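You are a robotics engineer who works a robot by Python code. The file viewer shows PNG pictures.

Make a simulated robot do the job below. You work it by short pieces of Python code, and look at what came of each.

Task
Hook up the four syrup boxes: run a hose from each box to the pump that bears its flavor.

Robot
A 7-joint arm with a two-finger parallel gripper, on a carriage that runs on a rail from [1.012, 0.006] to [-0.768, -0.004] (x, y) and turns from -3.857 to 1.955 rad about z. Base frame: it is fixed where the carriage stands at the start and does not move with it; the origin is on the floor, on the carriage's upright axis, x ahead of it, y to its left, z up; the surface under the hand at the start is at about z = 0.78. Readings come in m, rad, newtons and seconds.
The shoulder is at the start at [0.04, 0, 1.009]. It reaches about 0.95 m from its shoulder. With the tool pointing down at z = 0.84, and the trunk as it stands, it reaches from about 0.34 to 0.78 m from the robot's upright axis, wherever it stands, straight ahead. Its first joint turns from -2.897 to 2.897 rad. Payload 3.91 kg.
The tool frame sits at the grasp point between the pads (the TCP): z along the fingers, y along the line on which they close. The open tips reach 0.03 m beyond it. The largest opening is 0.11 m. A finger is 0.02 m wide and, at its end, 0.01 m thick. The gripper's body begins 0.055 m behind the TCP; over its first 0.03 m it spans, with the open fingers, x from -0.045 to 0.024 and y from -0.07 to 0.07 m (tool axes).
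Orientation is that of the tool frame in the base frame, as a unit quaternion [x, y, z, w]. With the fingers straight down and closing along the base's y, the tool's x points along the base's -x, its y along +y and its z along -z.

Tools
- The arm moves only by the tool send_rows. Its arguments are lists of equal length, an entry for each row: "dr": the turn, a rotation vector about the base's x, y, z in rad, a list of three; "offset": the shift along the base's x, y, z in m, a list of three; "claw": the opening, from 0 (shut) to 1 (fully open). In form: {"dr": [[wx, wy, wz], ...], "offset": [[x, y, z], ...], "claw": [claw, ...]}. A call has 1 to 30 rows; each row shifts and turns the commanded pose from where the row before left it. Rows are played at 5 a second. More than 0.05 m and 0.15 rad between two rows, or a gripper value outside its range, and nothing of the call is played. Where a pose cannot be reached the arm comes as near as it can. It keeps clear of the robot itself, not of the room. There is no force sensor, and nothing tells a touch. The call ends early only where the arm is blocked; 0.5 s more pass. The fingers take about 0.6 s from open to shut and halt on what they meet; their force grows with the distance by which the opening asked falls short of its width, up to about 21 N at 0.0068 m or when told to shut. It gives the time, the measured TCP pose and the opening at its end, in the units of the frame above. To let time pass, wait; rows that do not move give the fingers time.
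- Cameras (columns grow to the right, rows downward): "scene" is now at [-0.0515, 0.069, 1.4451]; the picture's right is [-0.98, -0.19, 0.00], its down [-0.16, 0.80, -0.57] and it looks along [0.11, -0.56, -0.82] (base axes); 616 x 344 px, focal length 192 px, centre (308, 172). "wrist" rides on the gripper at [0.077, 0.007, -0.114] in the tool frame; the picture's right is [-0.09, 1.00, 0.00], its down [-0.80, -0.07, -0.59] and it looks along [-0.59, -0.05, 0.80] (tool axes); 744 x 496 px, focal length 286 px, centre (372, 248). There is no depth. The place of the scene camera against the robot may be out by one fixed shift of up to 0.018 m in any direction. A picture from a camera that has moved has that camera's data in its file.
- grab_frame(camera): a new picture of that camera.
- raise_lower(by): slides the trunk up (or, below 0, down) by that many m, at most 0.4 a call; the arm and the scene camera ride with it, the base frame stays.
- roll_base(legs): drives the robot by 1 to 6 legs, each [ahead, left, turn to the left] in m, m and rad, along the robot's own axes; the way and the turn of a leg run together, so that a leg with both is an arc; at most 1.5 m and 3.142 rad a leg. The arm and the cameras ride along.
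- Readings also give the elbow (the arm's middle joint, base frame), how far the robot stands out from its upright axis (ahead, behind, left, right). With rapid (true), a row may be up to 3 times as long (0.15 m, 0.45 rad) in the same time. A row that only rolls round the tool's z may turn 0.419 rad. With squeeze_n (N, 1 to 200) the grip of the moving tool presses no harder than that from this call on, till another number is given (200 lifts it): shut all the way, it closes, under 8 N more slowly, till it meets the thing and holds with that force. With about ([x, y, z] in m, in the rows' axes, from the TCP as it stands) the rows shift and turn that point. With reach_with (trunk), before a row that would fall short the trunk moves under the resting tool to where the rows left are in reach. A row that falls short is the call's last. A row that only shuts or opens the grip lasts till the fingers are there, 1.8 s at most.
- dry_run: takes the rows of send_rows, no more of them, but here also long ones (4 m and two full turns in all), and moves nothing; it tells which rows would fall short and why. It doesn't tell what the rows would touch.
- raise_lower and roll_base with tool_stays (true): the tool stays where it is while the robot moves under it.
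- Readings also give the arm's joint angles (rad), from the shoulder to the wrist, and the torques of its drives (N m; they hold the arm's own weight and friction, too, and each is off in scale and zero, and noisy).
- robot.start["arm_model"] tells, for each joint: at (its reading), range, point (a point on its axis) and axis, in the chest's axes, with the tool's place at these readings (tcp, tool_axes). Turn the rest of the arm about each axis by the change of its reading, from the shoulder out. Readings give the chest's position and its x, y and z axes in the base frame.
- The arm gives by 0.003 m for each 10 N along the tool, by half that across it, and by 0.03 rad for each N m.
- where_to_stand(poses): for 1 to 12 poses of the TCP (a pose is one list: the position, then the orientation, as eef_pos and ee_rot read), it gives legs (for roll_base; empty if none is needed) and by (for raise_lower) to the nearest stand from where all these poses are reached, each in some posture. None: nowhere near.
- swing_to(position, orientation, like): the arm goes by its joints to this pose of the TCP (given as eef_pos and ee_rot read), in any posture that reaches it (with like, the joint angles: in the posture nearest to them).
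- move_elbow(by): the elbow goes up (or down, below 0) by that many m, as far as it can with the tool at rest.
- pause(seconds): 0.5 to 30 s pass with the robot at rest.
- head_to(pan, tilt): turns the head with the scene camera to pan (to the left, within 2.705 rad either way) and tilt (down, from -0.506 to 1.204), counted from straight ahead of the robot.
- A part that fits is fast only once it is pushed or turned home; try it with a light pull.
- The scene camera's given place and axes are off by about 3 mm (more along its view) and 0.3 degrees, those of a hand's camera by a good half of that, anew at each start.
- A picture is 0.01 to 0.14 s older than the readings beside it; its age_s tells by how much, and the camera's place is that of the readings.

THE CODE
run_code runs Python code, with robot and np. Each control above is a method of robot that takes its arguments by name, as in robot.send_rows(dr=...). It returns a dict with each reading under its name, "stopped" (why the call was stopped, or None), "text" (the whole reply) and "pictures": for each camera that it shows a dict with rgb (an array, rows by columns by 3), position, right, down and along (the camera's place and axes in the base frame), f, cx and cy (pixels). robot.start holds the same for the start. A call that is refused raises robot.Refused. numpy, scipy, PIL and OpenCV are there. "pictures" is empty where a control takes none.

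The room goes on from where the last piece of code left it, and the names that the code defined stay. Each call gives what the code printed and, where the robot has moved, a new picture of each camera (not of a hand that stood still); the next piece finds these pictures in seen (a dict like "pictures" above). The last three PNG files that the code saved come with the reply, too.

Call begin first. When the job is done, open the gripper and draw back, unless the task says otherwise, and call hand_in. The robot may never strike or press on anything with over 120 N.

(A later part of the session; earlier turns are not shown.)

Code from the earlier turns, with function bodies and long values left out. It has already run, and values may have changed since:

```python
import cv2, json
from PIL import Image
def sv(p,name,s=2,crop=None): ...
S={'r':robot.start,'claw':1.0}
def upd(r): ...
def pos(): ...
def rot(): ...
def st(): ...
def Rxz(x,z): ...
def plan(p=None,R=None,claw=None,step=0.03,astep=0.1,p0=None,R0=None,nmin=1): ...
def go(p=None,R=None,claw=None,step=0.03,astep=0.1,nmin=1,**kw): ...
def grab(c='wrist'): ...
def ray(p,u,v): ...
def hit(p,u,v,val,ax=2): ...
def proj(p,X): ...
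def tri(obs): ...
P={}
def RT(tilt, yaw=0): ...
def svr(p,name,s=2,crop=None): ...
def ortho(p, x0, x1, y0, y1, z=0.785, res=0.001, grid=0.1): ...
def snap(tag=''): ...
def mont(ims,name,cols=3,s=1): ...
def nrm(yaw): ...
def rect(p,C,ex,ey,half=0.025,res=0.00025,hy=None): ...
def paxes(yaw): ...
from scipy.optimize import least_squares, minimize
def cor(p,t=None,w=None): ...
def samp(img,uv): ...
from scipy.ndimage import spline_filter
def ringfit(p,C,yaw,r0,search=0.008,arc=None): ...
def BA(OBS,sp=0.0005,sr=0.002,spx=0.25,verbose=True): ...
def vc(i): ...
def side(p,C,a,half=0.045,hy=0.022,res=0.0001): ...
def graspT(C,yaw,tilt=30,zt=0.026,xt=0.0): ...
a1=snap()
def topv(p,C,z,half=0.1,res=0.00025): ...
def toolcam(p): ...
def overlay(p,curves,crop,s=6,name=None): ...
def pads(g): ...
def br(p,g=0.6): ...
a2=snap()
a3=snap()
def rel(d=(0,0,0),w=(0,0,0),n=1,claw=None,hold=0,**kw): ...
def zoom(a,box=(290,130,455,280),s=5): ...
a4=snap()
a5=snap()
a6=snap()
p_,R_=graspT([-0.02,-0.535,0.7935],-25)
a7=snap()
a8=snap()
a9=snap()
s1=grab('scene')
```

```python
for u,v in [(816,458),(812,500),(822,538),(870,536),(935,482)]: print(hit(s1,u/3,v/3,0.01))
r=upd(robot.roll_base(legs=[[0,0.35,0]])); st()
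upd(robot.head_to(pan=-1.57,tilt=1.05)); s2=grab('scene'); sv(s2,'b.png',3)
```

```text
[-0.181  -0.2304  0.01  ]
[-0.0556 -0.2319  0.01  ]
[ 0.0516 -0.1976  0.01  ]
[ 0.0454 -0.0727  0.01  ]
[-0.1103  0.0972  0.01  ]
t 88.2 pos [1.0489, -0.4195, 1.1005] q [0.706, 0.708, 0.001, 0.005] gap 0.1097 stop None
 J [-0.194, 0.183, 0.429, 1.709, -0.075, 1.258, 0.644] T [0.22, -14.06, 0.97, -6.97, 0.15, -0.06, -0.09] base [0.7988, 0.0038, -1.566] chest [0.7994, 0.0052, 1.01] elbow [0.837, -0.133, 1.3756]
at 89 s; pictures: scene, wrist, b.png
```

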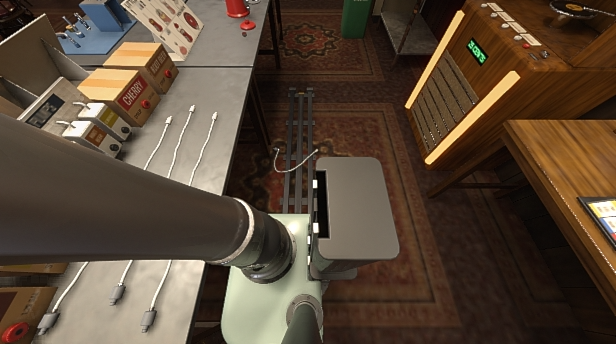

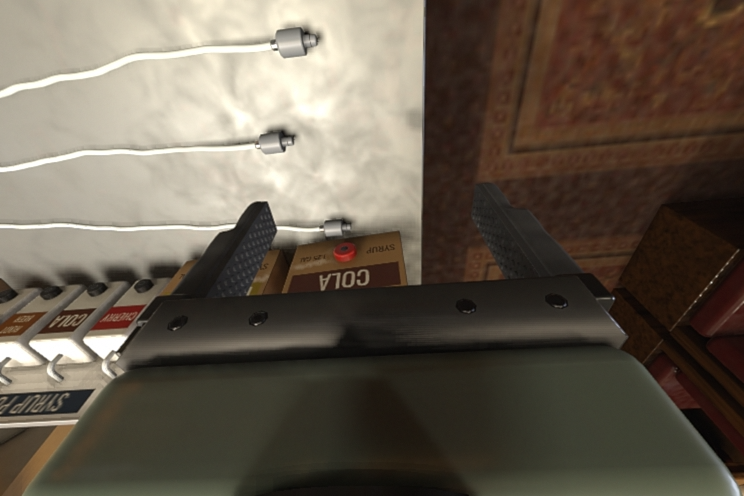

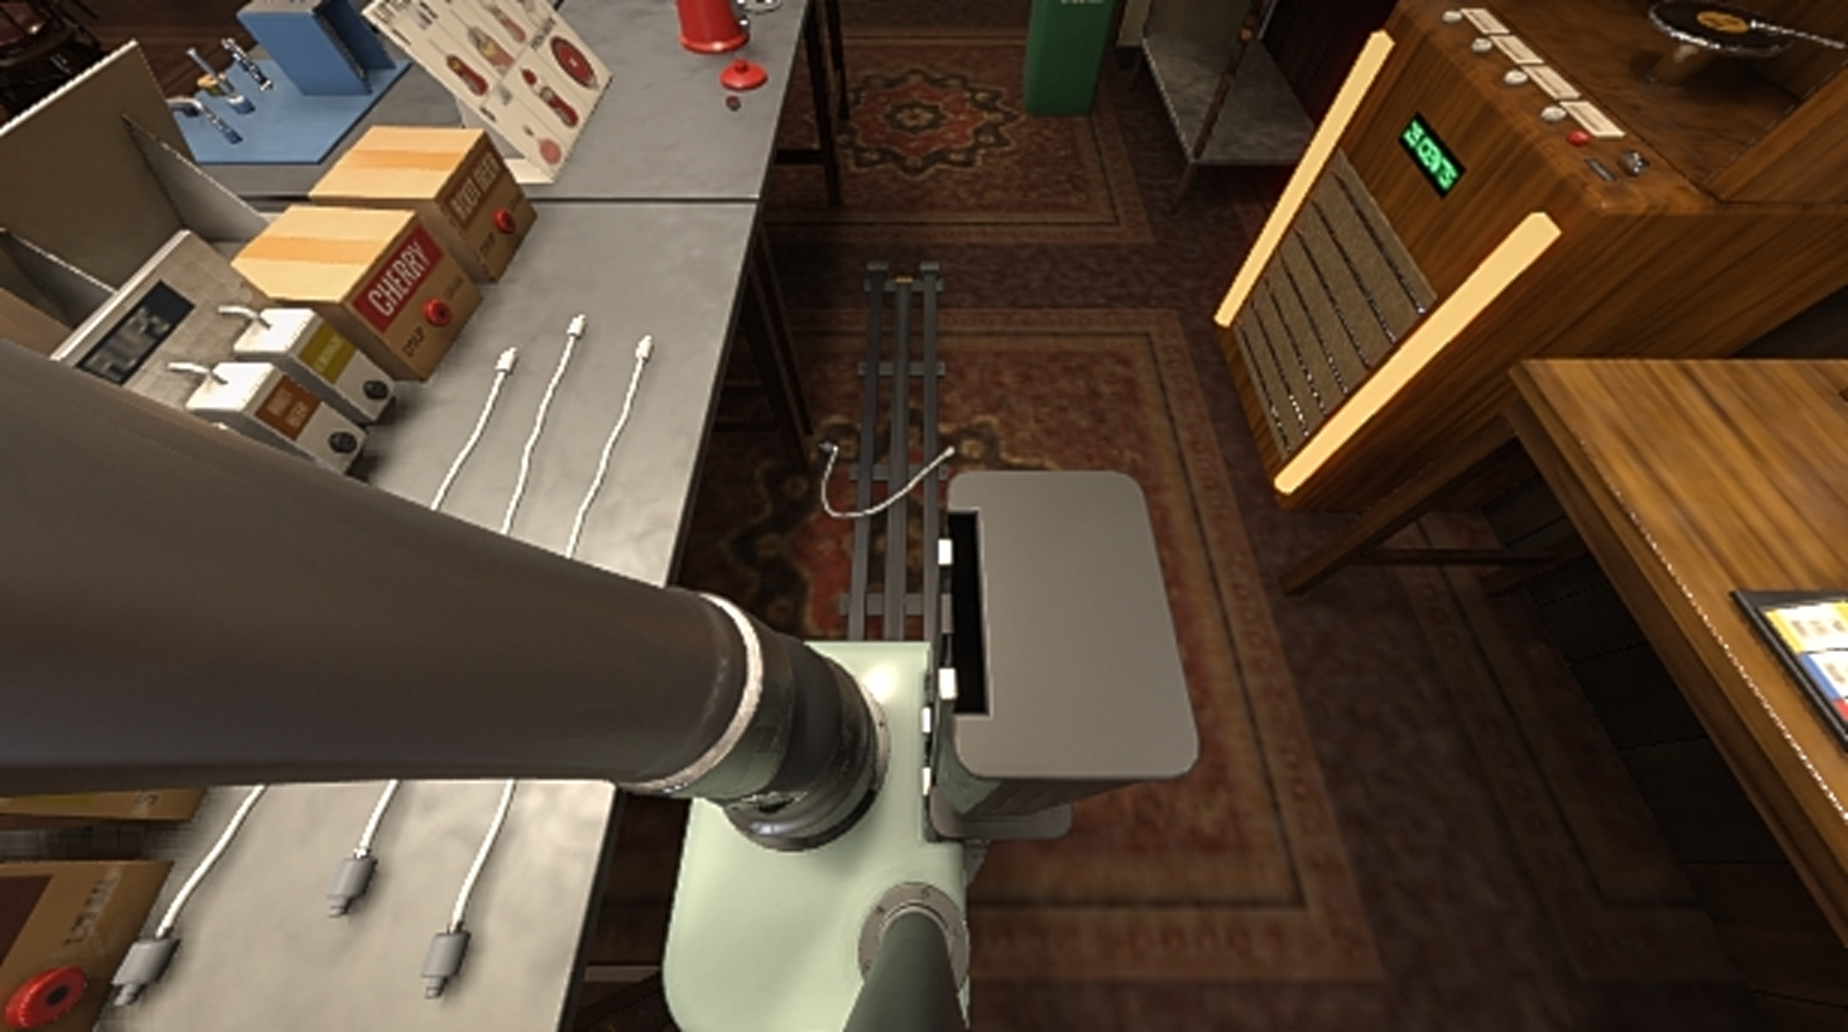

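```python
from scipy.spatial import ConvexHull
from matplotlib.path import Path as _P
```

```text
Traceback (most recent call last):
  File "code21", line 3, in <module>
    from matplotlib.path import Path as _P
ModuleNotFoundError: No module named 'matplotlib'
at 89 s; pictures: none, as the robot has not moved
```

```python
from scipy.spatial import ConvexHull
GEO={'w':dict(R=0.0095,L=0.030,cr=0.002,cf=0.001,rn=0.004,Ln=0.015,cn=0.001),'g':dict(R=0.014,L=0.030,cr=0.002,cf=0.001,rn=0.006,Ln=0.015,cn=0.001)}
def parts(g):
    R,h=g['R'],g['L']/2
    return {'body':[(-h,R-g['cr']),(-h+g['cr'],R),(h-g['cf'],R),(h,R-g['cf'])],
            'nose':[(h,g['rn']),(h+g['Ln']-g['cn'],g['rn']),(h+g['Ln'],g['rn']-g['cn'])],
            'fer':[(-h,0.0058),(-h-0.010,0.0058),(-h-0.04,0.007)]}
def axd(yaw,pitch):
    n=nrm(yaw); a=np.radians(pitch); return n*np.cos(a)+np.array([0,0,np.sin(a)])
def frame(a):
    e1=np.cross(a,[0,0,1.]); e1/=np.linalg.norm(e1); return e1,np.cross(e1,a)
TH=np.linspace(0,2*np.pi,180,endpoint=False)
def circ(C,a,s,r,th=TH):
    e1,e2=frame(a); return C+s*a+r*(np.cos(th)[:,None]*e1+np.sin(th)[:,None]*e2)
def silh(p,C,a,prof,sp=1.5):
    # returns local coords (s, r*cos, r*sin) of silhouette samples, and their pixels and normals
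    loc=np.concatenate([np.c_[np.full(len(TH),s),r*np.cos(TH),r*np.sin(TH)] for s,r in prof]); e1,e2=frame(a); B=np.array([a,e1,e2])
    uv=proj(p,C+loc@B); hv=ConvexHull(uv).vertices; hv=np.r_[hv,hv[0]]
    d=np.r_[0,np.cumsum(np.linalg.norm(np.diff(uv[hv],axis=0),axis=1))]; ss=np.arange(0,d[-1],sp)
    L=np.stack([np.interp(ss,d,loc[hv,j]) for j in range(3)],1); U=proj(p,C+L@B)
    seg=np.clip(np.searchsorted(d,ss,side='right')-1,0,len(hv)-2); T=np.diff(uv[hv],axis=0)[seg]; T/=np.linalg.norm(T,axis=1)[:,None]
    Nn=np.c_[T[:,1],-T[:,0]]; Nn*=np.sign(((U-U.mean(0))*Nn).sum(1))[:,None]
    return L,U,Nn,uv[hv]
def inside(poly,U,m=1.5):
    pl=poly.astype(np.float32).reshape(-1,1,2); return np.array([cv2.pointPolygonTest(pl,(float(u),float(v)),True)>-m for u,v in U])
def prep(p):
    if '_sp' not in p:
        p['_sp']=[spline_filter(p['rgb'][...,c].astype(float),3) for c in range(3)]
    return p['_sp']
def edges(p,U,Nn,rng=2.0):
    sp=prep(p); o=np.arange(-rng-0.5,rng+0.51,0.1); T=np.c_[-Nn[:,1],Nn[:,0]]
    I=0
    for dt in(-0.5,0,0.5):
        W=U[:,None,:]+o[None,:,None]*Nn[:,None,:]+dt*T[:,None,:]; I=I+np.stack([samp(c,W) for c in sp],-1)/3
    G=np.linalg.norm(I[:,10:]-I[:,:-10],axis=-1); oo=o[5:-5]
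    j=np.argmax(G*np.exp(-0.5*(oo/(1.5*rng))**2),1); ok=(j>0)&(j<len(oo)-1)
    return oo[j],G[np.arange(len(j)),j]*ok
def contour(p,C,a,g):
    pr=parts(g); sb=silh(p,C,a,pr['body']); sn=silh(p,C,a,pr['nose']); sf=silh(p,C,a,pr['fer'])
    mb=~inside(sn[3],sb[1],0.5)&~inside(sf[3],sb[1],2.5); mn=~inside(sb[3],sn[1],1.0)
    return [np.concatenate([sb[i][mb],sn[i][mn]]) for i in range(3)]
def hulld(p,C,a,g,E,isn):
    # support-function distance: residual of edge points E with normals
    pass
def support(p,C,a,prof,Nn):
    uv=proj(p,np.concatenate([circ(C,a,s,r) for s,r in prof])); return (uv@Nn.T).max(0)
def fitplug(views,x0,g,free=(0,1,2,3,4),gk=(),prior=None,rngs=(3,2,1.2,1.0),poses=None,gmin=12):
    # x0 = [x,y,z,yaw,pitch]
    x=np.array(x0,float); g=dict(g); sc=np.array([1e-3]*3+[1,1]); free=list(free)
    for rng in rngs:
        data=[]
        for p in views:
            C,a=x[:3],axd(x[3],x[4]); pr=parts(g); sb=silh(p,C,a,pr['body']); sn=silh(p,C,a,pr['nose']); sf=silh(p,C,a,pr['fer'])
            for nm,s_,m in(('body',sb,~inside(sn[3],sb[1],0.5)&~inside(sf[3],sb[1],2.5)),('nose',sn,~inside(sb[3],sn[1],1.0))):
                if m.sum()==0: continue
                U,Nn=s_[1][m],s_[2][m]; o,G=edges(p,U,Nn,rng); k=G>gmin
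                if k.sum(): data.append((p,nm,(U+o[:,None]*Nn)[k],Nn[k],np.minimum(G[k],50)/50,s_[0][m][k]))
        xs=x.copy(); gs=dict(g)
        def un(z):
            xx=xs.copy(); xx[free]+=z[:len(free)]*sc[free]; gg=dict(gs)
            for j,k in enumerate(gk): gg[k]=gs[k]+z[len(free)+j]*1e-3
            return xx,gg
        def res(z):
            xx,gg=un(z); a=axd(xx[3],xx[4]); e1,e2=frame(a); B=np.array([a,e1,e2]); r=[]; p0=parts(gs); p1=parts(gg)
            for p,nm,E,Nn,wt,L in data:
                L2=L
                if gk:
                    s0,r0=np.array(p0[nm]).T; s1,r1=np.array(p1[nm]).T; L2=L.copy(); L2[:,0]=np.interp(L[:,0],s0,s1); L2[:,1:]*=(np.interp(L[:,0],s0,r1)/np.interp(L[:,0],s0,r0))[:,None]
                r.append(((proj(p,xx[:3]+L2@B)-E)*Nn).sum(1)*wt/0.25)
            if prior is not None: r.append((xx-prior[0])/prior[1])
            return np.concatenate(r)
        o=least_squares(res,np.zeros(len(free)+len(gk)),loss='cauchy',diff_step=None); x,g=un(o.x)
    try: sd=np.sqrt(np.diag(np.linalg.inv(o.jac.T@o.jac)))
    except: sd=None
    return x,g,sd,np.median(np.abs(o.fun))*0.25,data
def showfit(p,x,g,data=None,half=45,s=6,extra=()):
    C,a=x[:3],axd(x[3],x[4]); c=proj(p,C); x0=int(np.clip(c[0]-half,0,744-2*half)); y0=int(np.clip(c[1]-half,0,496-2*half))
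    im=overlay(p,list(extra),(x0,y0,x0+2*half,y0+2*half),s); pr=parts(g)
    for nm in('body','nose'):
        uv=(silh(p,C,a,pr[nm])[3]-[x0,y0])*s-0.5; cv2.polylines(im,[np.round(uv*16).astype(np.int32)],False,(255,0,0),1,cv2.LINE_AA,4)
    for d in data or []:
        if d[0] is p:
            for e in d[2]: cv2.circle(im,tuple(np.round((e-[x0,y0])*s-0.5).astype(int).tolist()),1,(0,255,255),-1)
    return im
vs=[vc(i) for i in (7,8,9,10)]+[cor(a1)]
x,g,sd,rm,data=fitplug(vs,[0.251,-0.553,0.792,-88,0],GEO['w'],gk=('R','L','rn','Ln','cr','cf')); print(x,g,sd,rm)
mont([showfit(p,x,g,data,half=50) for p in vs],'a.png',3)
```

```text
[  0.2557  -0.5525   0.792  -87.7382   0.0076] {'R': np.float64(0.009528585627881867), 'L': np.float64(0.04030587379479293), 'cr': np.float64(0.013307977448766573), 'cf': np.float64(0.0013242354954220935), 'rn': np.float64(0.003922450047697634), 'Ln': np.float64(0.01484875911989541), 'cn': 0.001} [0.0953 0.0649 0.0936 0.1632 0.2266 0.0166 0.1847 0.0381 0.1334 0.0233
 0.1634] 0.1343375257975273
at 89 s; pictures: a.png
```

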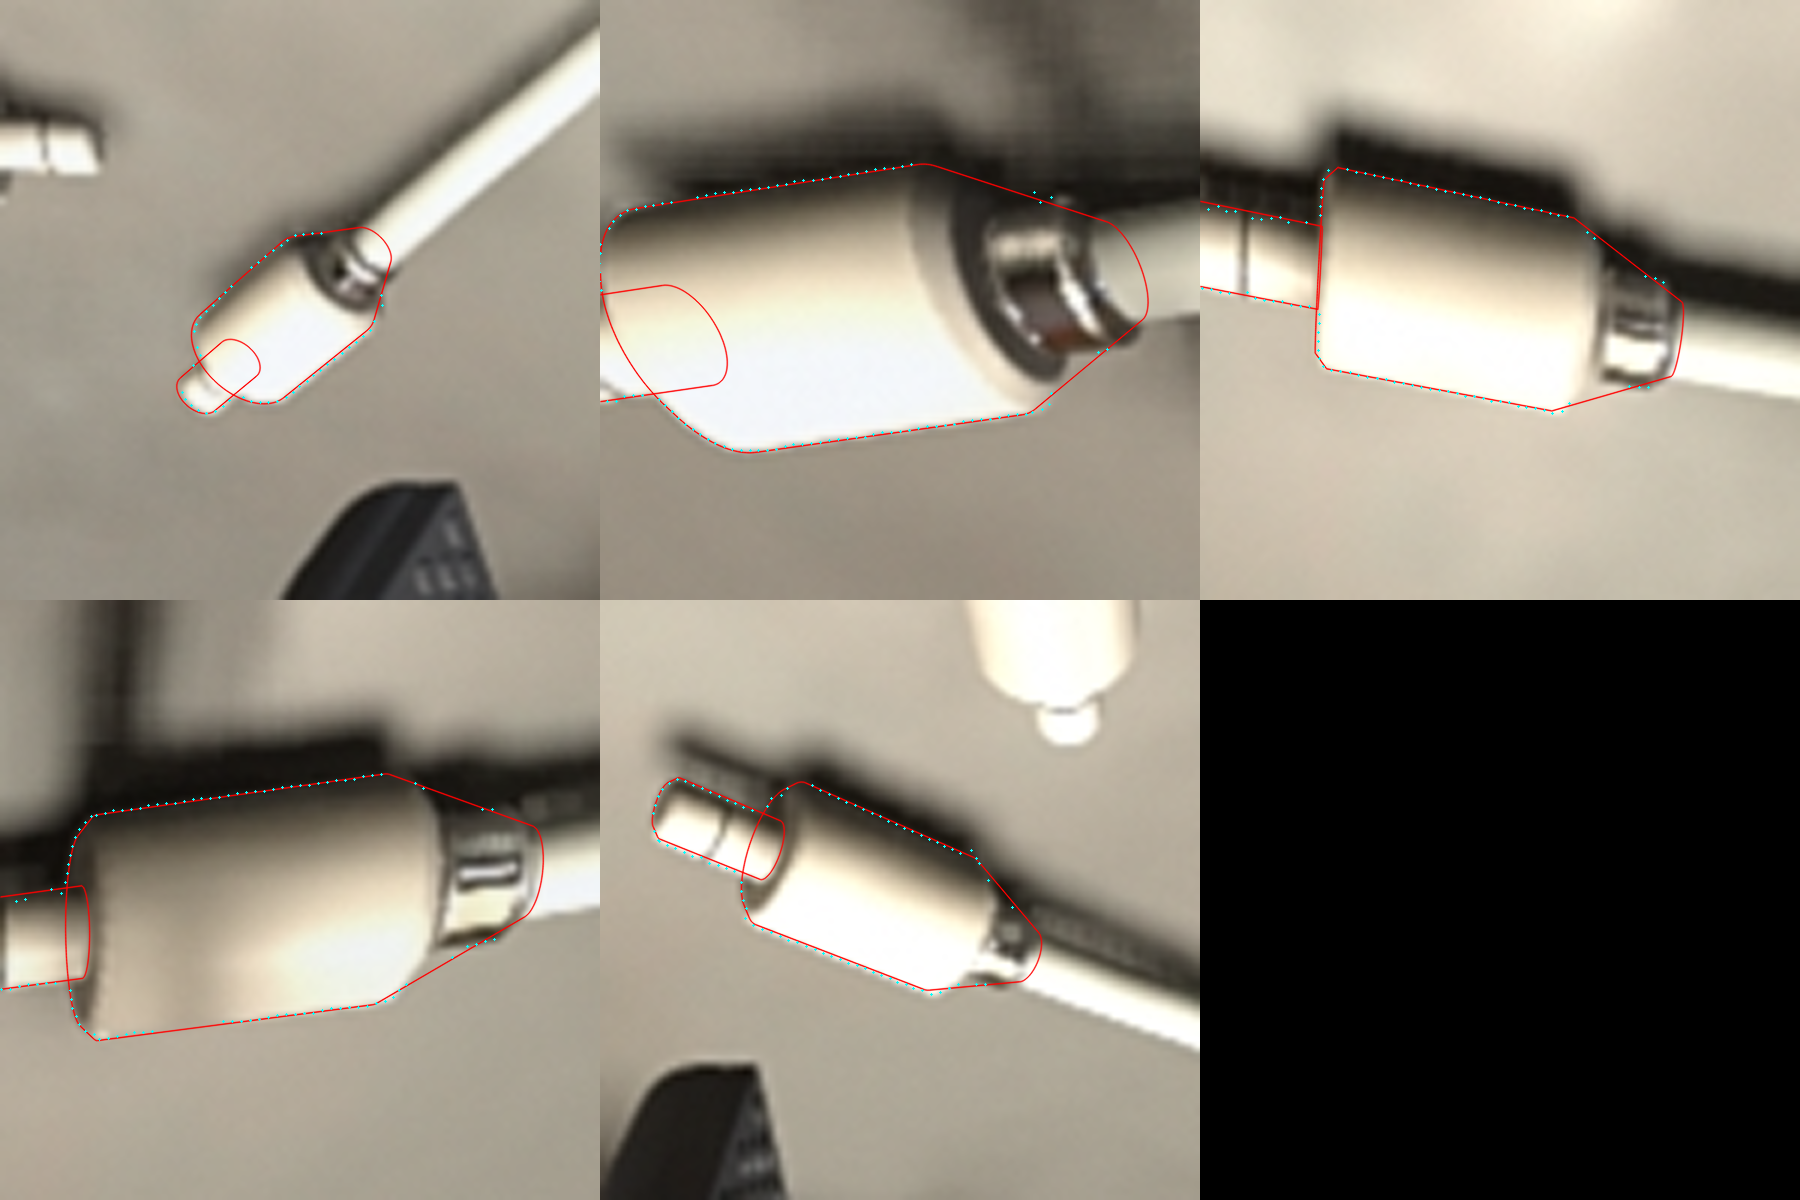

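```python
GEO={'w':dict(R=0.0095,sr=0.012,sb=0.015,rb=0.0075,cf=0.0013,rn=0.004,Ln=0.015,cn=0.001),'g':dict(R=0.014,sr=0.012,sb=0.015,rb=0.012,cf=0.0013,rn=0.006,Ln=0.015,cn=0.001)}
def parts(g):
    R,h=g['R'],0.015
    return {'body':[(-g['sb'],g['rb']),(-g['sr'],R),(h-g['cf'],R),(h,R-g['cf'])],
            'nose':[(h,g['rn']),(h+g['Ln']-g['cn'],g['rn']),(h+g['Ln'],g['rn']-g['cn'])],
            'rear':[(-g['sb']-1e-6,g['rb']),(-g['sb']+1e-6,g['rb'])],
            'fer':[(-h,0.0052),(-h-0.010,0.0055),(-h-0.04,0.007)]}
def fitplug(views,x0,g,free=(0,1,2,3,4),gk=(),prior=None,rngs=(3,2,1.2,1.0),gmin=12,nose=True):
    x=np.array(x0,float); g=dict(g); sc=np.array([1e-3]*3+[1,1]); free=list(free)
    for rng in rngs:
        data=[]
        for p in views:
            C,a=x[:3],axd(x[3],x[4]); pr=parts(g); sb=silh(p,C,a,pr['body']); sn=silh(p,C,a,pr['nose']); sf=silh(p,C,a,pr['fer'])
            items=[('body',sb,~inside(sn[3],sb[1],0.5)&~inside(sf[3],sb[1],2.0))]
            if nose: items.append(('nose',sn,~inside(sb[3],sn[1],1.0)))
            d=C-p['position']
            if d@a/np.linalg.norm(d)>0.4:
                sr=silh(p,C,a,pr['rear']); items.append(('rear',sr,~inside(sf[3],sr[1],1.5)&inside(sb[3],sr[1],-2.0)))
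            for nm,s_,m in items:
                if m.sum()==0: continue
                U,Nn=s_[1][m],s_[2][m]; o,G=edges(p,U,Nn,rng); k=G>gmin
                if k.sum(): data.append((p,nm,(U+o[:,None]*Nn)[k],Nn[k],np.minimum(G[k],50)/50,s_[0][m][k]))
        xs=x.copy(); gs=dict(g)
        def un(z):
            xx=xs.copy(); xx[free]+=z[:len(free)]*sc[free]; gg=dict(gs)
            for j,k in enumerate(gk): gg[k]=gs[k]+z[len(free)+j]*1e-3
            return xx,gg
        def res(z):
            xx,gg=un(z); a=axd(xx[3],xx[4]); e1,e2=frame(a); B=np.array([a,e1,e2]); r=[]; p0=parts(gs); p1=parts(gg)
            for p,nm,E,Nn,wt,L in data:
                L2=L
                if gk:
                    s0,r0=np.array(p0[nm]).T; s1,r1=np.array(p1[nm]).T; L2=L.copy(); L2[:,0]=np.interp(L[:,0],s0,s1); L2[:,1:]*=(np.interp(L[:,0],s0,r1)/np.interp(L[:,0],s0,r0))[:,None]
                r.append(((proj(p,xx[:3]+L2@B)-E)*Nn).sum(1)*wt/0.25)
            if prior is not None: r.append((xx-prior[0])/prior[1])
            if gk: r.append(z[len(free):]/0.5)
            return np.concatenate(r)
        o=least_squares(res,np.zeros(len(free)+len(gk)),loss='cauchy'); x,g=un(o.x)
    try: sd=np.sqrt(np.diag(np.linalg.inv(o.jac.T@o.jac)))
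    except: sd=None
    return x,g,sd,np.median(np.abs(o.fun))*0.25,data
def showfit(p,x,g,data=None,half=45,s=6,extra=()):
    C,a=x[:3],axd(x[3],x[4]); c=proj(p,C); x0=int(np.clip(c[0]-half,0,744-2*half)); y0=int(np.clip(c[1]-half,0,496-2*half))
    im=overlay(p,list(extra),(x0,y0,x0+2*half,y0+2*half),s); pr=parts(g)
    for nm in('body','nose','rear'):
        uv=(silh(p,C,a,pr[nm])[3]-[x0,y0])*s-0.5; cv2.polylines(im,[np.round(uv*16).astype(np.int32)],False,(255,0,0),1,cv2.LINE_AA,4)
    for d in data or []:
        if d[0] is p:
            for e in d[2]: cv2.circle(im,tuple(np.round((e-[x0,y0])*s-0.5).astype(int).tolist()),1,(0,255,255),-1)
    return im
def pg(g): return {k:round(float(v)*1e3,2) for k,v in g.items()}
x,g,sd,rm,data=fitplug(vs,[0.2505,-0.5527,0.792,-87.7,0],GEO['w'],gk=('R','sr','sb','rb','rn','Ln','cf')); print(x,pg(g),sd,rm)
ims=[showfit(vs[1],x,g,data,half=50)]
vd=[vc(7),cor(a1),cor(a2),cor(a3)]
xd,g2,sd,rm,data=fitplug(vd,[0.236,-0.495,0.7935,45,-5],g,rngs=(4,3,2,1.2,1)); print(xd,sd,rm)
ims+=[showfit(p,xd,g,data,half=30,s=10) for p in vd[1:]]
for a in (a3,a4,a5,a6):
    p=cor(a); 
    if a is a3: Rt=RT(30,45); x0=xd.copy()
    else:
        M=np.c_[p['right'],p['down'],p['along']]; p3=cor(a3); M3=np.c_[p3['right'],p3['down'],p3['along']]
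        Cn=p['position']+M@M3.T@(xd[:3]-p3['position']); an=M@M3.T@axd(xd[3],xd[4]); x0=np.r_[Cn,np.degrees(np.arctan2(an[0],-an[1])),np.degrees(np.arcsin(an[2]))]
    xx,_,sd,rm,data=fitplug([p],x0,g); print((xx-x0)*[1e3,1e3,1e3,1,1],sd,rm)
    if a in (a4,a6) if False else (a is a4 or a is a6): ims.append(showfit(p,xx,g,data,half=30,s=10))
mont(ims,'a.png',3)
```

```text
[  0.2506  -0.5527   0.7921 -87.6302  -0.0424] {'R': 9.53, 'sr': 13.0, 'sb': 15.45, 'rb': 7.16, 'cf': 1.37, 'rn': 3.88, 'Ln': 14.87, 'cn': 1.0} [0.0824 0.0417 0.0624 0.137  0.1963 0.0164 0.125  0.1169 0.0803 0.0385
 0.1016 0.1186] 0.12207243860840404
[ 0.2346 -0.4936  0.7933 43.8233 -8.4178] [0.0482 0.0594 0.057  0.1076 0.1119] 0.2073878877198598
[ 0.4989  0.9122 -0.7901 -0.1553 -0.205 ] [0.2384 0.2602 0.1985 0.1361 0.1328] 0.08355926888779953
[-2.331   1.6443  0.595   1.7982 -0.7313] [0.2634 0.3117 0.2255 0.1796 0.1488] 0.10294872729672438
[-1.3106  0.4362 -0.2713  1.8767 -0.3865] [0.2035 0.2249 0.1738 0.1618 0.1406] 0.10542969341181785
[ 0.3103  1.8079 -0.0031  2.4489 -0.2286] [0.1538 0.2915 0.1991 0.1852 0.228 ] 0.11697231395930466
at 89 s; pictures: a.png
```

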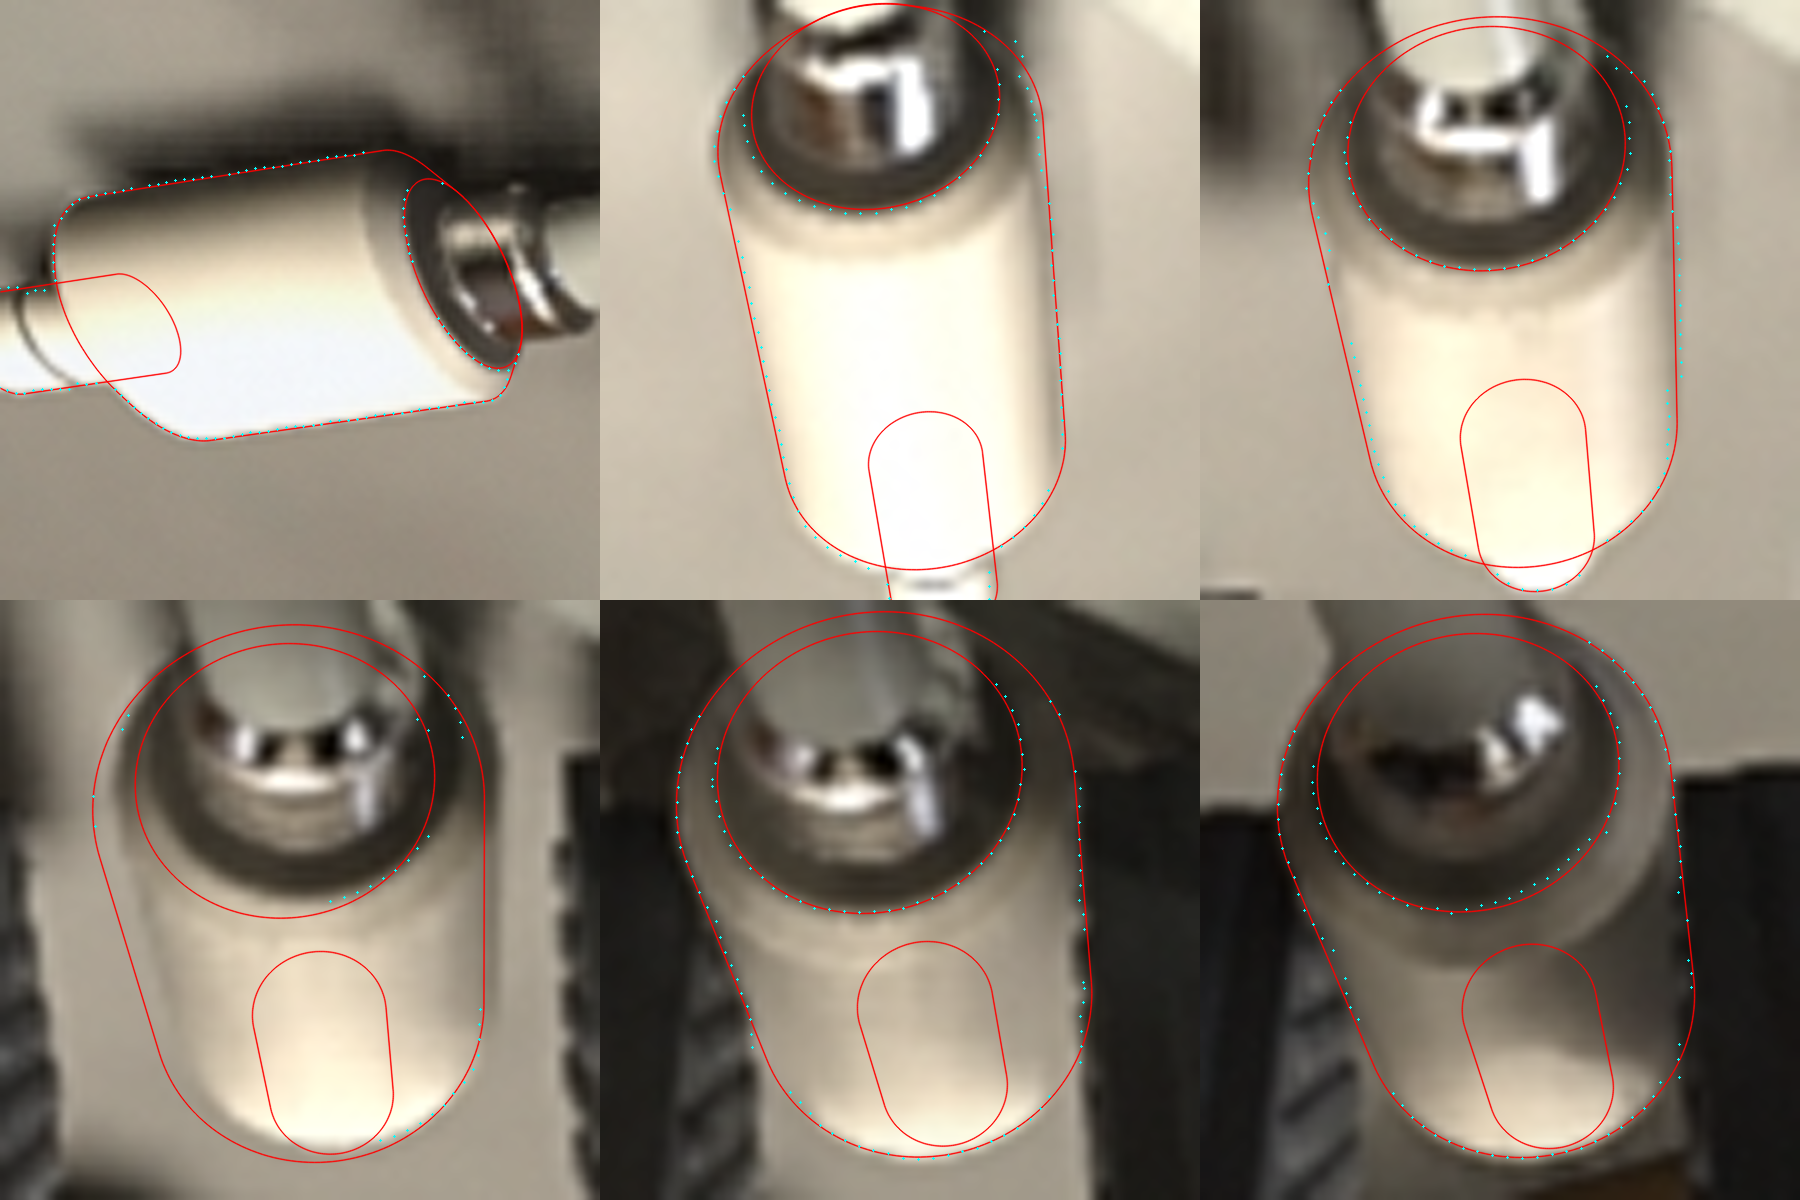

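```python
GEO['w']=dict(R=0.0095,sr=0.013,sb=0.01545,rb=0.00716,cf=0.00135,rn=0.0039,Ln=0.0149,cn=0.001)
def roll_to(x,**kw):
    b=S['r']['robot x, y, heading']; d=x-b[0]; h=b[2]
    return upd(robot.roll_base(legs=[[float(d*np.cos(h)+d*0.0056*np.sin(h)),float(-d*np.sin(h)),0]],**kw))
upd(robot.head_to(pan=0,tilt=0.95))
roll_to(0.42); st()
go([0.4,-0.5,1.0],RT(20,-45))
p_,R_=graspT([0.2506,-0.5527,0.7921],-87.6)
go(p_+[0,0,0.05],R_,claw=0.036/0.11); st(); b1=snap()
x,_,sd,rm,data=fitplug([cor(b1)],[0.2506,-0.5527,0.7921,-87.6,0],GEO['w'],free=(0,1,3),rngs=(6,4,2,1.2,1)); print(x,sd,rm)
Image.fromarray(showfit(cor(b1),x,GEO['w'],data)).save('a.png')
```

```text
t 93.9 pos [0.6662, -0.4221, 1.1009] q [0.708, 0.706, 0.001, 0.004] gap 0.1097 stop None
 J [-0.194, 0.183, 0.429, 1.709, -0.075, 1.258, 0.644] T [-0.05, -13.16, 0.85, -7.39, 0.06, 0.06, -0.06] base [0.4162, 0.0038, -1.567] chest [0.4169, 0.0016, 1.0103] elbow [0.4558, -0.1383, 1.3784]
t 98.4 pos [0.2629, -0.5515, 0.8641] q [0.965, 0.023, -0.259, 0.009] gap 0.0357 stop None
 J [-0.052, 0.634, -0.204, 1.831, -0.642, 0.703, 1.918] T [-0.23, -21.18, -1.63, -5.03, -0.3, 0.07, -0.12] base [0.4157, 0.0038, -1.567] chest [0.417, 0.0017, 1.011] elbow [0.4248, -0.2924, 1.2947]
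[  0.2522  -0.5519   0.7921 -87.5956   0.    ] [0.0572 0.0499 0.1532] 0.3377917240857369
at 98 s; pictures: scene, wrist, a.png
```

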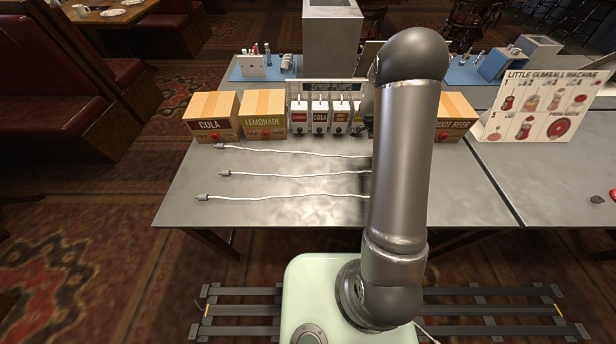

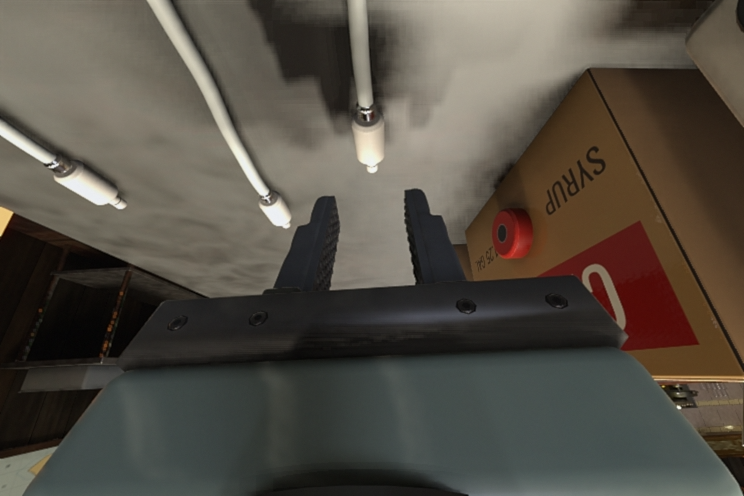

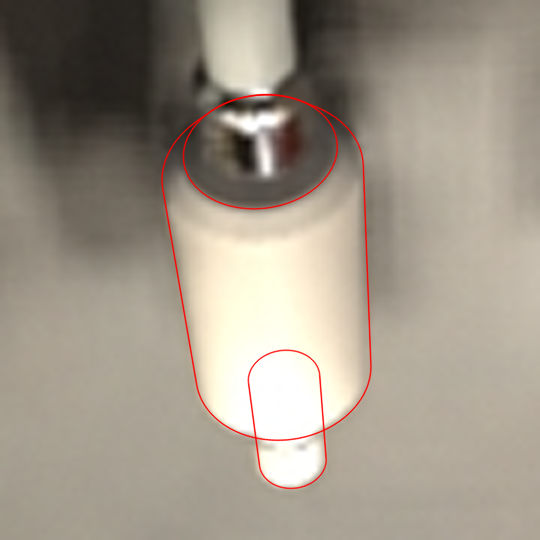

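```python
p_,R_=graspT(x[:3],x[3]); go(p_,R_,step=0.012); b2=snap(); rel(claw=0,hold=3); b3=snap(); st()
rel([0,0,0.012],n=2)
p_,R_=graspT([0.0,-0.535,0.804],-90); go(p_,R_,step=0.02); st()
p_,R_=graspT([-0.27,-0.53,0.804],-90); dr,off,cl=plan(p_,R_,step=0.02); print(robot.dry_run(dr=dr,offset=off,claw=cl)['text'])
def sceneo(name='b.png',box=(-0.6,1.2,-0.8,-0.1)):
    s=grab('scene'); s=dict(s); s['position']=s['position']+SOFF
    Image.fromarray(ortho(s,*box,0.787,0.0012)).save(name); return s
SOFF=np.array([0.005,0.015,0]); sceneo()
```

```text
t 101.0 pos [0.2659, -0.5511, 0.8162] q [0.966, 0.019, -0.258, 0.003] gap 0.0177 stop None
 J [-0.075, 0.733, -0.225, 1.824, -0.648, 0.634, 1.981] T [0.22, -21.33, -1.81, -4.66, -0.14, 0.22, -0.1] base [0.4157, 0.0038, -1.567] chest [0.417, 0.0019, 1.011] elbow [0.4298, -0.3195, 1.2676]
t 105.0 pos [0.0124, -0.5342, 0.8264] q [0.966, 0.001, -0.258, 0.001] gap 0.0177 stop None
 J [0.433, 0.834, -0.171, 1.553, -0.618, 0.569, 1.534] T [-0.05, -23.95, -1.77, -5.78, -0.24, -0.13, -0.08] base [0.4204, 0.0056, -1.566] chest [0.417, 0.0019, 1.0109] elbow [0.2828, -0.3146, 1.2392]
would fall short: row 14 (row 14: the arm is stretched; short by 0.011 m and 0.0 rad; no clear posture reaches the last pose from here; it does with the tool turned by [-0.314, 0.367, 0.192] rad about the base axes; with reach_with the robot looks for a place from which the rows are in reach)
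at 105 s; pictures: scene, wrist, b.png
```

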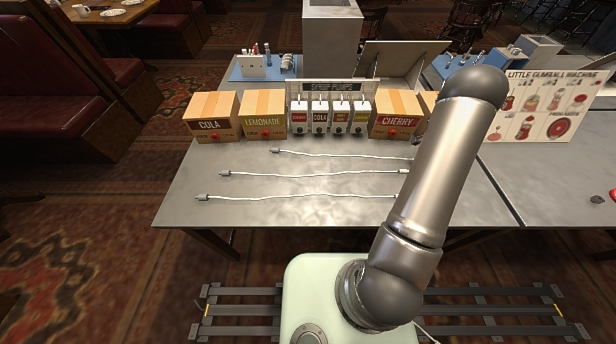

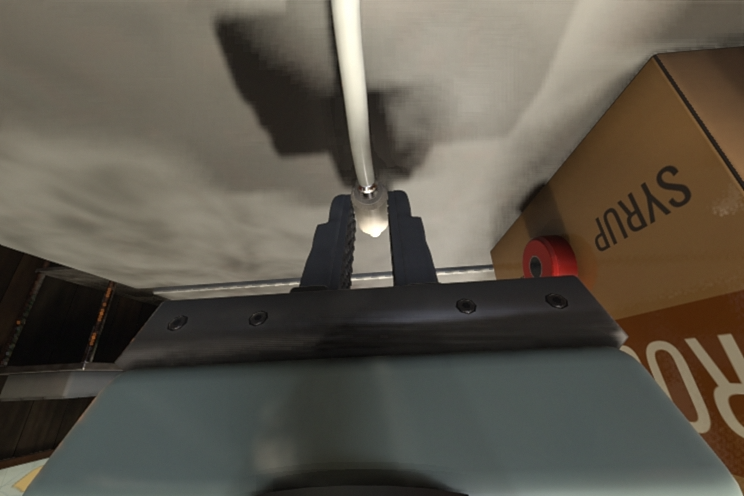

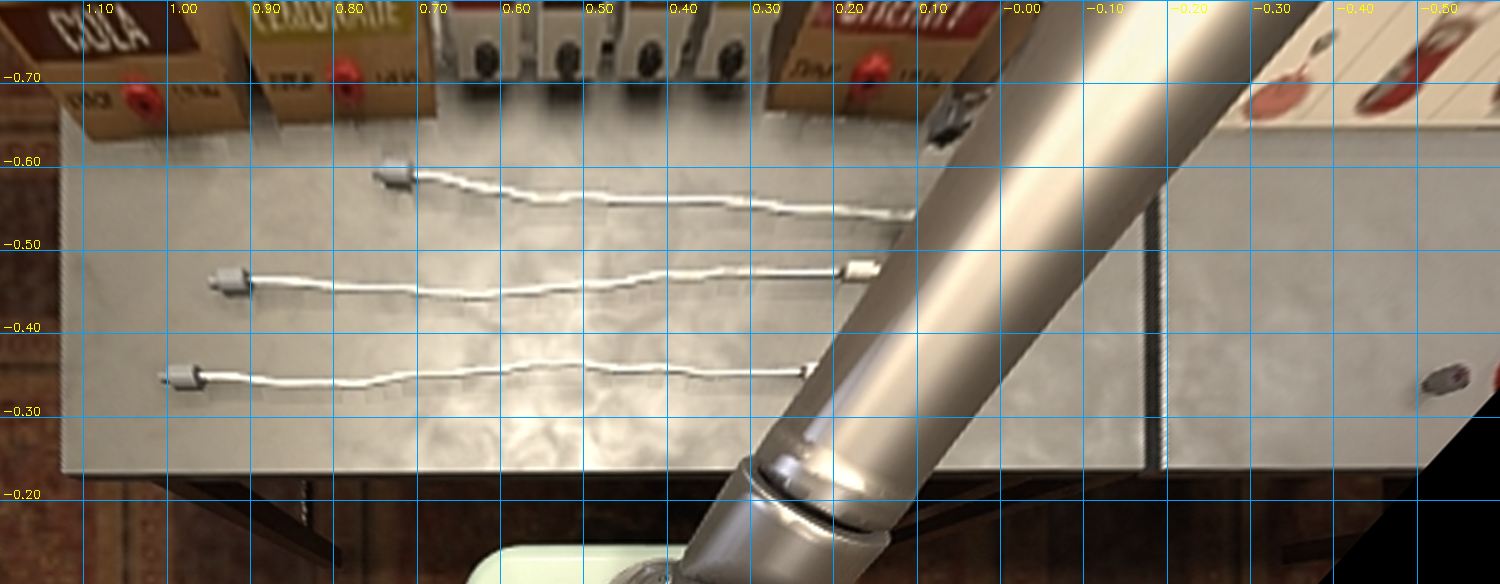

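```python
roll_to(0.345); st()
p_,R_=graspT([-0.31,-0.525,0.804],-90); go(p_,R_,step=0.02); st()
p_,R_=graspT([-0.31,-0.525,0.7935],-90); go(p_,R_,step=0.006); st(); s=sceneo()
```

```text
t 106.3 pos [-0.0617, -0.5356, 0.8266] q [0.966, 0.001, -0.259, 0.002] gap 0.0177 stop None
 J [0.431, 0.834, -0.173, 1.555, -0.62, 0.569, 1.536] T [0.24, -24.33, -1.49, -5.91, -0.13, -0.04, -0.13] base [0.344, -0.0006, -1.569] chest [0.3416, 0.0019, 1.0087] elbow [0.2084, -0.3147, 1.2337]
t 109.1 pos [-0.2984, -0.524, 0.8258] q [0.966, 0.0, -0.258, 0.0] gap 0.0177 stop None
 J [0.841, 1.257, 0.003, 0.663, -0.452, 0.869, 0.963] T [-0.31, -30.45, -0.41, -7.58, -0.31, -0.39, -0.08] base [0.3436, -0.0006, -1.569] chest [0.3412, 0.002, 1.0087] elbow [0.0645, -0.288, 1.0916]
t 109.9 pos [-0.2956, -0.5253, 0.8171] q [0.966, 0.001, -0.259, 0.001] gap 0.0177 stop None
 J [0.836, 1.264, -0.003, 0.674, -0.456, 0.852, 0.977] T [0.47, -29.7, 0.15, -7.6, -0.13, -0.26, -0.15] base [0.3436, -0.0006, -1.569] chest [0.3412, 0.002, 1.0087] elbow [0.0652, -0.2889, 1.0875]
at 110 s; pictures: scene, wrist, b.png
```

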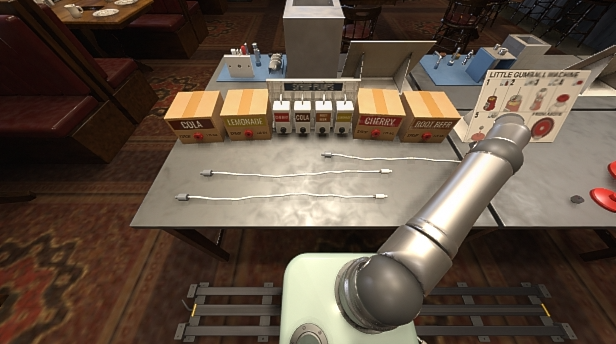

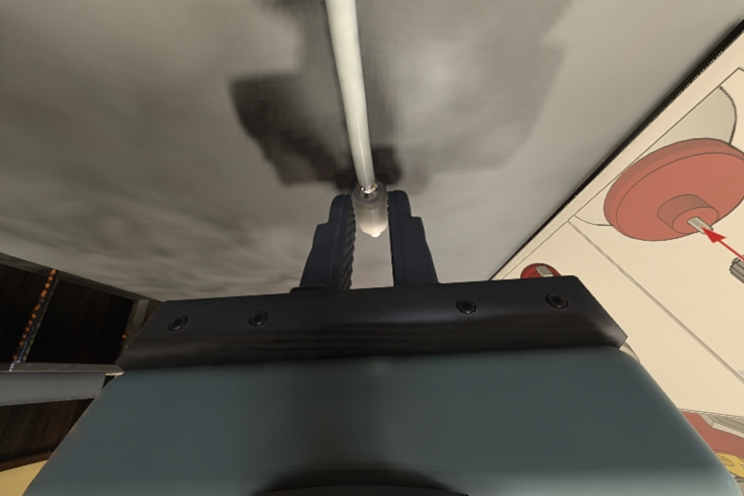

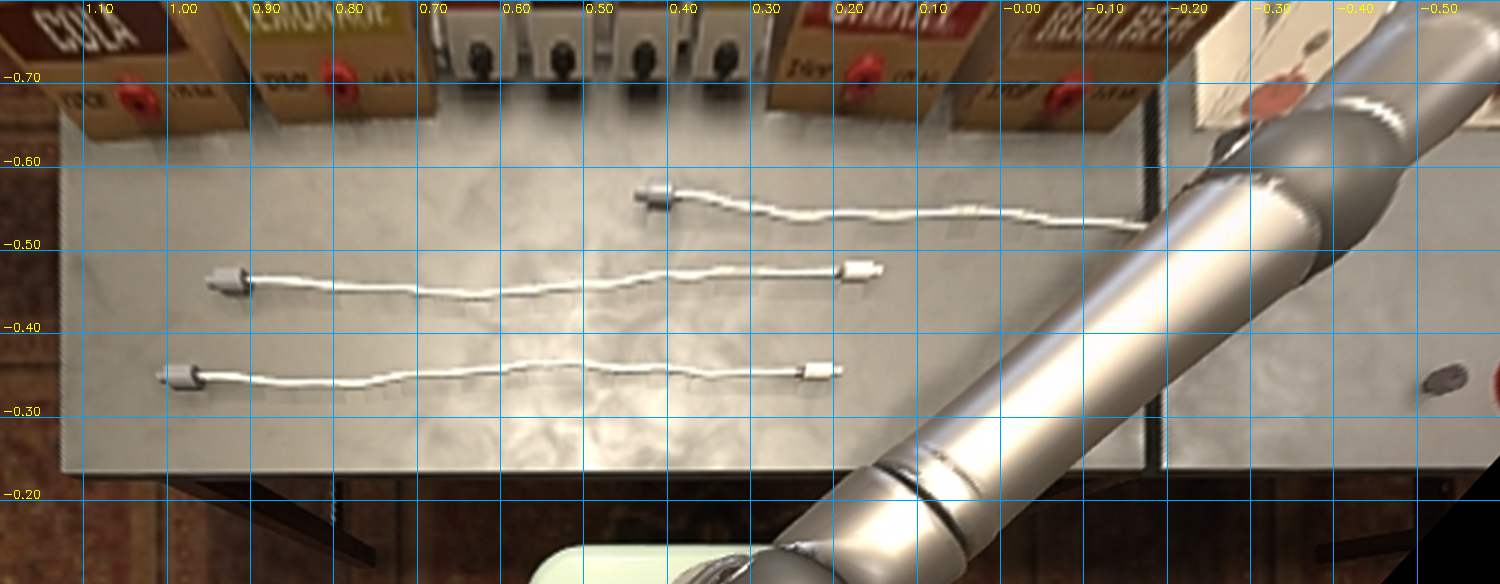

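```python
rel(claw=0.4,hold=2); rel([0,0,0.06],n=3); b4=snap()
go([-0.05,-0.48,1.02],RT(20,-60)); go([0.35,-0.5,1.05],RT(15,0),claw=0.6)
roll_to(0.55); st()
go([0.905,-0.48,0.88],RT(10,0),claw=1); g1=snap()
go([0.87,-0.47,0.87],RT(20,45)); g2=snap()
p_,R_=graspT([0.909,-0.456,0.7966],90)
go(p_+[0,0,0.05],R_,claw=0.045/0.11); st(); g3=snap()
vs=[cor(g) for g in (g1,g2,g3)]
x,_,sd,rm,data=fitplug(vs,[0.909,-0.456,0.7966,90,0],GEO['g'],free=(0,1,3),rngs=(8,5,3,2),gmin=8); print(x,sd,rm)
x,g,sd,rm,data=fitplug(vs,x,GEO['g'],gk=('R','sr','sb','rb','rn','Ln','cf'),gmin=8); print(x,pg(g),sd,rm)
mont([showfit(p,x,g,data,half=50) for p in vs],'a.png',3)
```

```text
t 119.4 pos [0.5562, -0.4995, 1.052] q [0.701, 0.701, -0.095, 0.092] gap 0.0656 stop None
 J [0.702, 0.129, 0.778, 1.967, -0.154, 0.824, 0.154] T [0.45, -10.47, 1.31, -7.0, 0.15, -0.34, -0.13] base [0.5457, 0.0014, -1.567] chest [0.5489, 0.0034, 1.011] elbow [0.5197, -0.1117, 1.3835]
t 126.9 pos [0.8966, -0.4555, 0.8679] q [-0.001, 0.965, -0.001, 0.261] gap 0.0455 stop None
 J [0.323, 1.009, 1.203, 1.925, -0.934, 0.567, -0.312] T [0.4, -18.25, 8.9, -3.06, 0.17, -0.64, -0.07] base [0.5476, 0.0007, -1.564] chest [0.5475, 0.0029, 1.0091] elbow [0.4805, -0.3611, 1.2003]
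[ 0.9048 -0.4538  0.7966 91.8524  0.    ] [0.0608 0.0399 0.1274] 0.23272343597853257
[ 0.9078 -0.4545  0.7943 91.6868  0.3258] {'R': 13.96, 'sr': 12.61, 'sb': 16.59, 'rb': 11.98, 'cf': 2.28, 'rn': 5.96, 'Ln': 13.72, 'cn': 1.0} [0.0825 0.0442 0.1237 0.1581 0.4003 0.0271 0.1773 0.0985 0.1036 0.0439
 0.1286 0.203 ] 0.0809735496368453
at 127 s; pictures: scene, wrist, a.png
```

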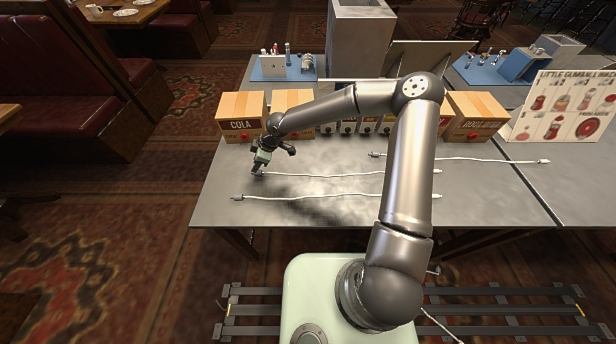

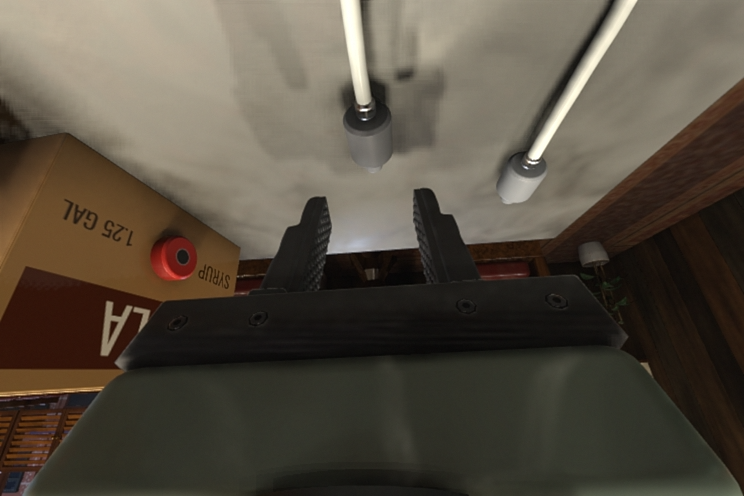

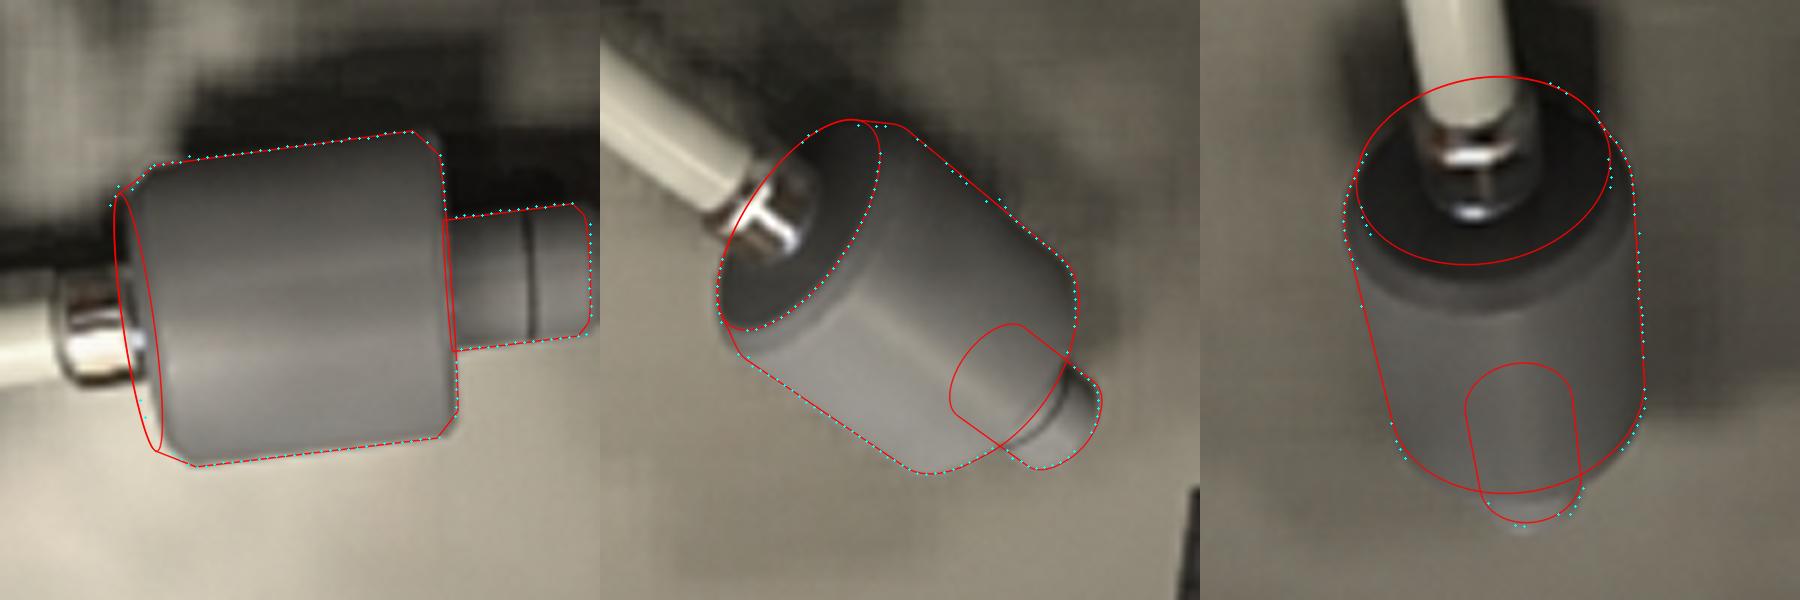

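```python
g0=dict(R=0.014,sr=0.013,sb=0.0153,rb=0.0118,cf=0.0013,rn=0.006,Ln=0.0149,cn=0.001)
ims=[]
for p in vs+[cor(P['c2'])]:
    x_,_,sd,rm,data=fitplug([p],[0.9065,-0.4545,0.7955,91.7,0],g0,free=(0,1,3),rngs=(8,5,3,2),gmin=6)
    x_,_,sd,rm,data=fitplug([p],x_,g0,free=(0,1,2,3),gmin=6); print(x_,sd,rm)
    x2,g,sd,rm,data=fitplug([p],x_,g0,free=(0,1,2,3),gk=('sr','sb','rb','rn','Ln','cf'),gmin=6); print('   ',x2,pg(g),rm)
    ims.append(showfit(p,x2,g,data,half=45,s=5))
mont(ims,'a.png',4)
```

```text
[ 0.9079 -0.4545  0.7942 91.5756  0.    ] [0.0348 0.0912 0.2165 0.1023] 0.09368075417124491
    [ 0.9077 -0.4546  0.794  91.5488  0.    ] {'R': 14.0, 'sr': 12.9, 'sb': 15.15, 'rb': 11.9, 'cf': 0.88, 'rn': 6.02, 'Ln': 15.07, 'cn': 1.0} 0.08759690465333933
[ 0.9066 -0.4547  0.7942 91.4317  0.    ] [0.2166 0.147  0.3175 0.1494] 0.050322631932036246
    [ 0.9066 -0.4547  0.7942 91.4607  0.    ] {'R': 14.0, 'sr': 13.15, 'sb': 15.26, 'rb': 11.88, 'cf': 1.2, 'rn': 5.95, 'Ln': 14.84, 'cn': 1.0} 0.02780084977826494
[ 0.9079 -0.4546  0.7951 91.2811  0.    ] [0.2373 0.0413 0.2416 0.2009] 0.04975788052919476
    [ 0.9088 -0.4546  0.7942 91.4273  0.    ] {'R': 14.0, 'sr': 13.4, 'sb': 15.42, 'rb': 12.0, 'cf': 1.22, 'rn': 5.97, 'Ln': 15.33, 'cn': 1.0} 0.018104803707305488
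[ 0.9069 -0.4555  0.7953 91.7014  0.    ] [0.0334 0.1121 0.2597 0.1237] 0.09859885684657442
    [ 0.9069 -0.4559  0.7943 91.7757  0.    ] {'R': 14.0, 'sr': 13.19, 'sb': 15.46, 'rb': 11.89, 'cf': 1.23, 'rn': 6.05, 'Ln': 15.03, 'cn': 1.0} 0.0919211611028943
at 127 s; pictures: a.png
```

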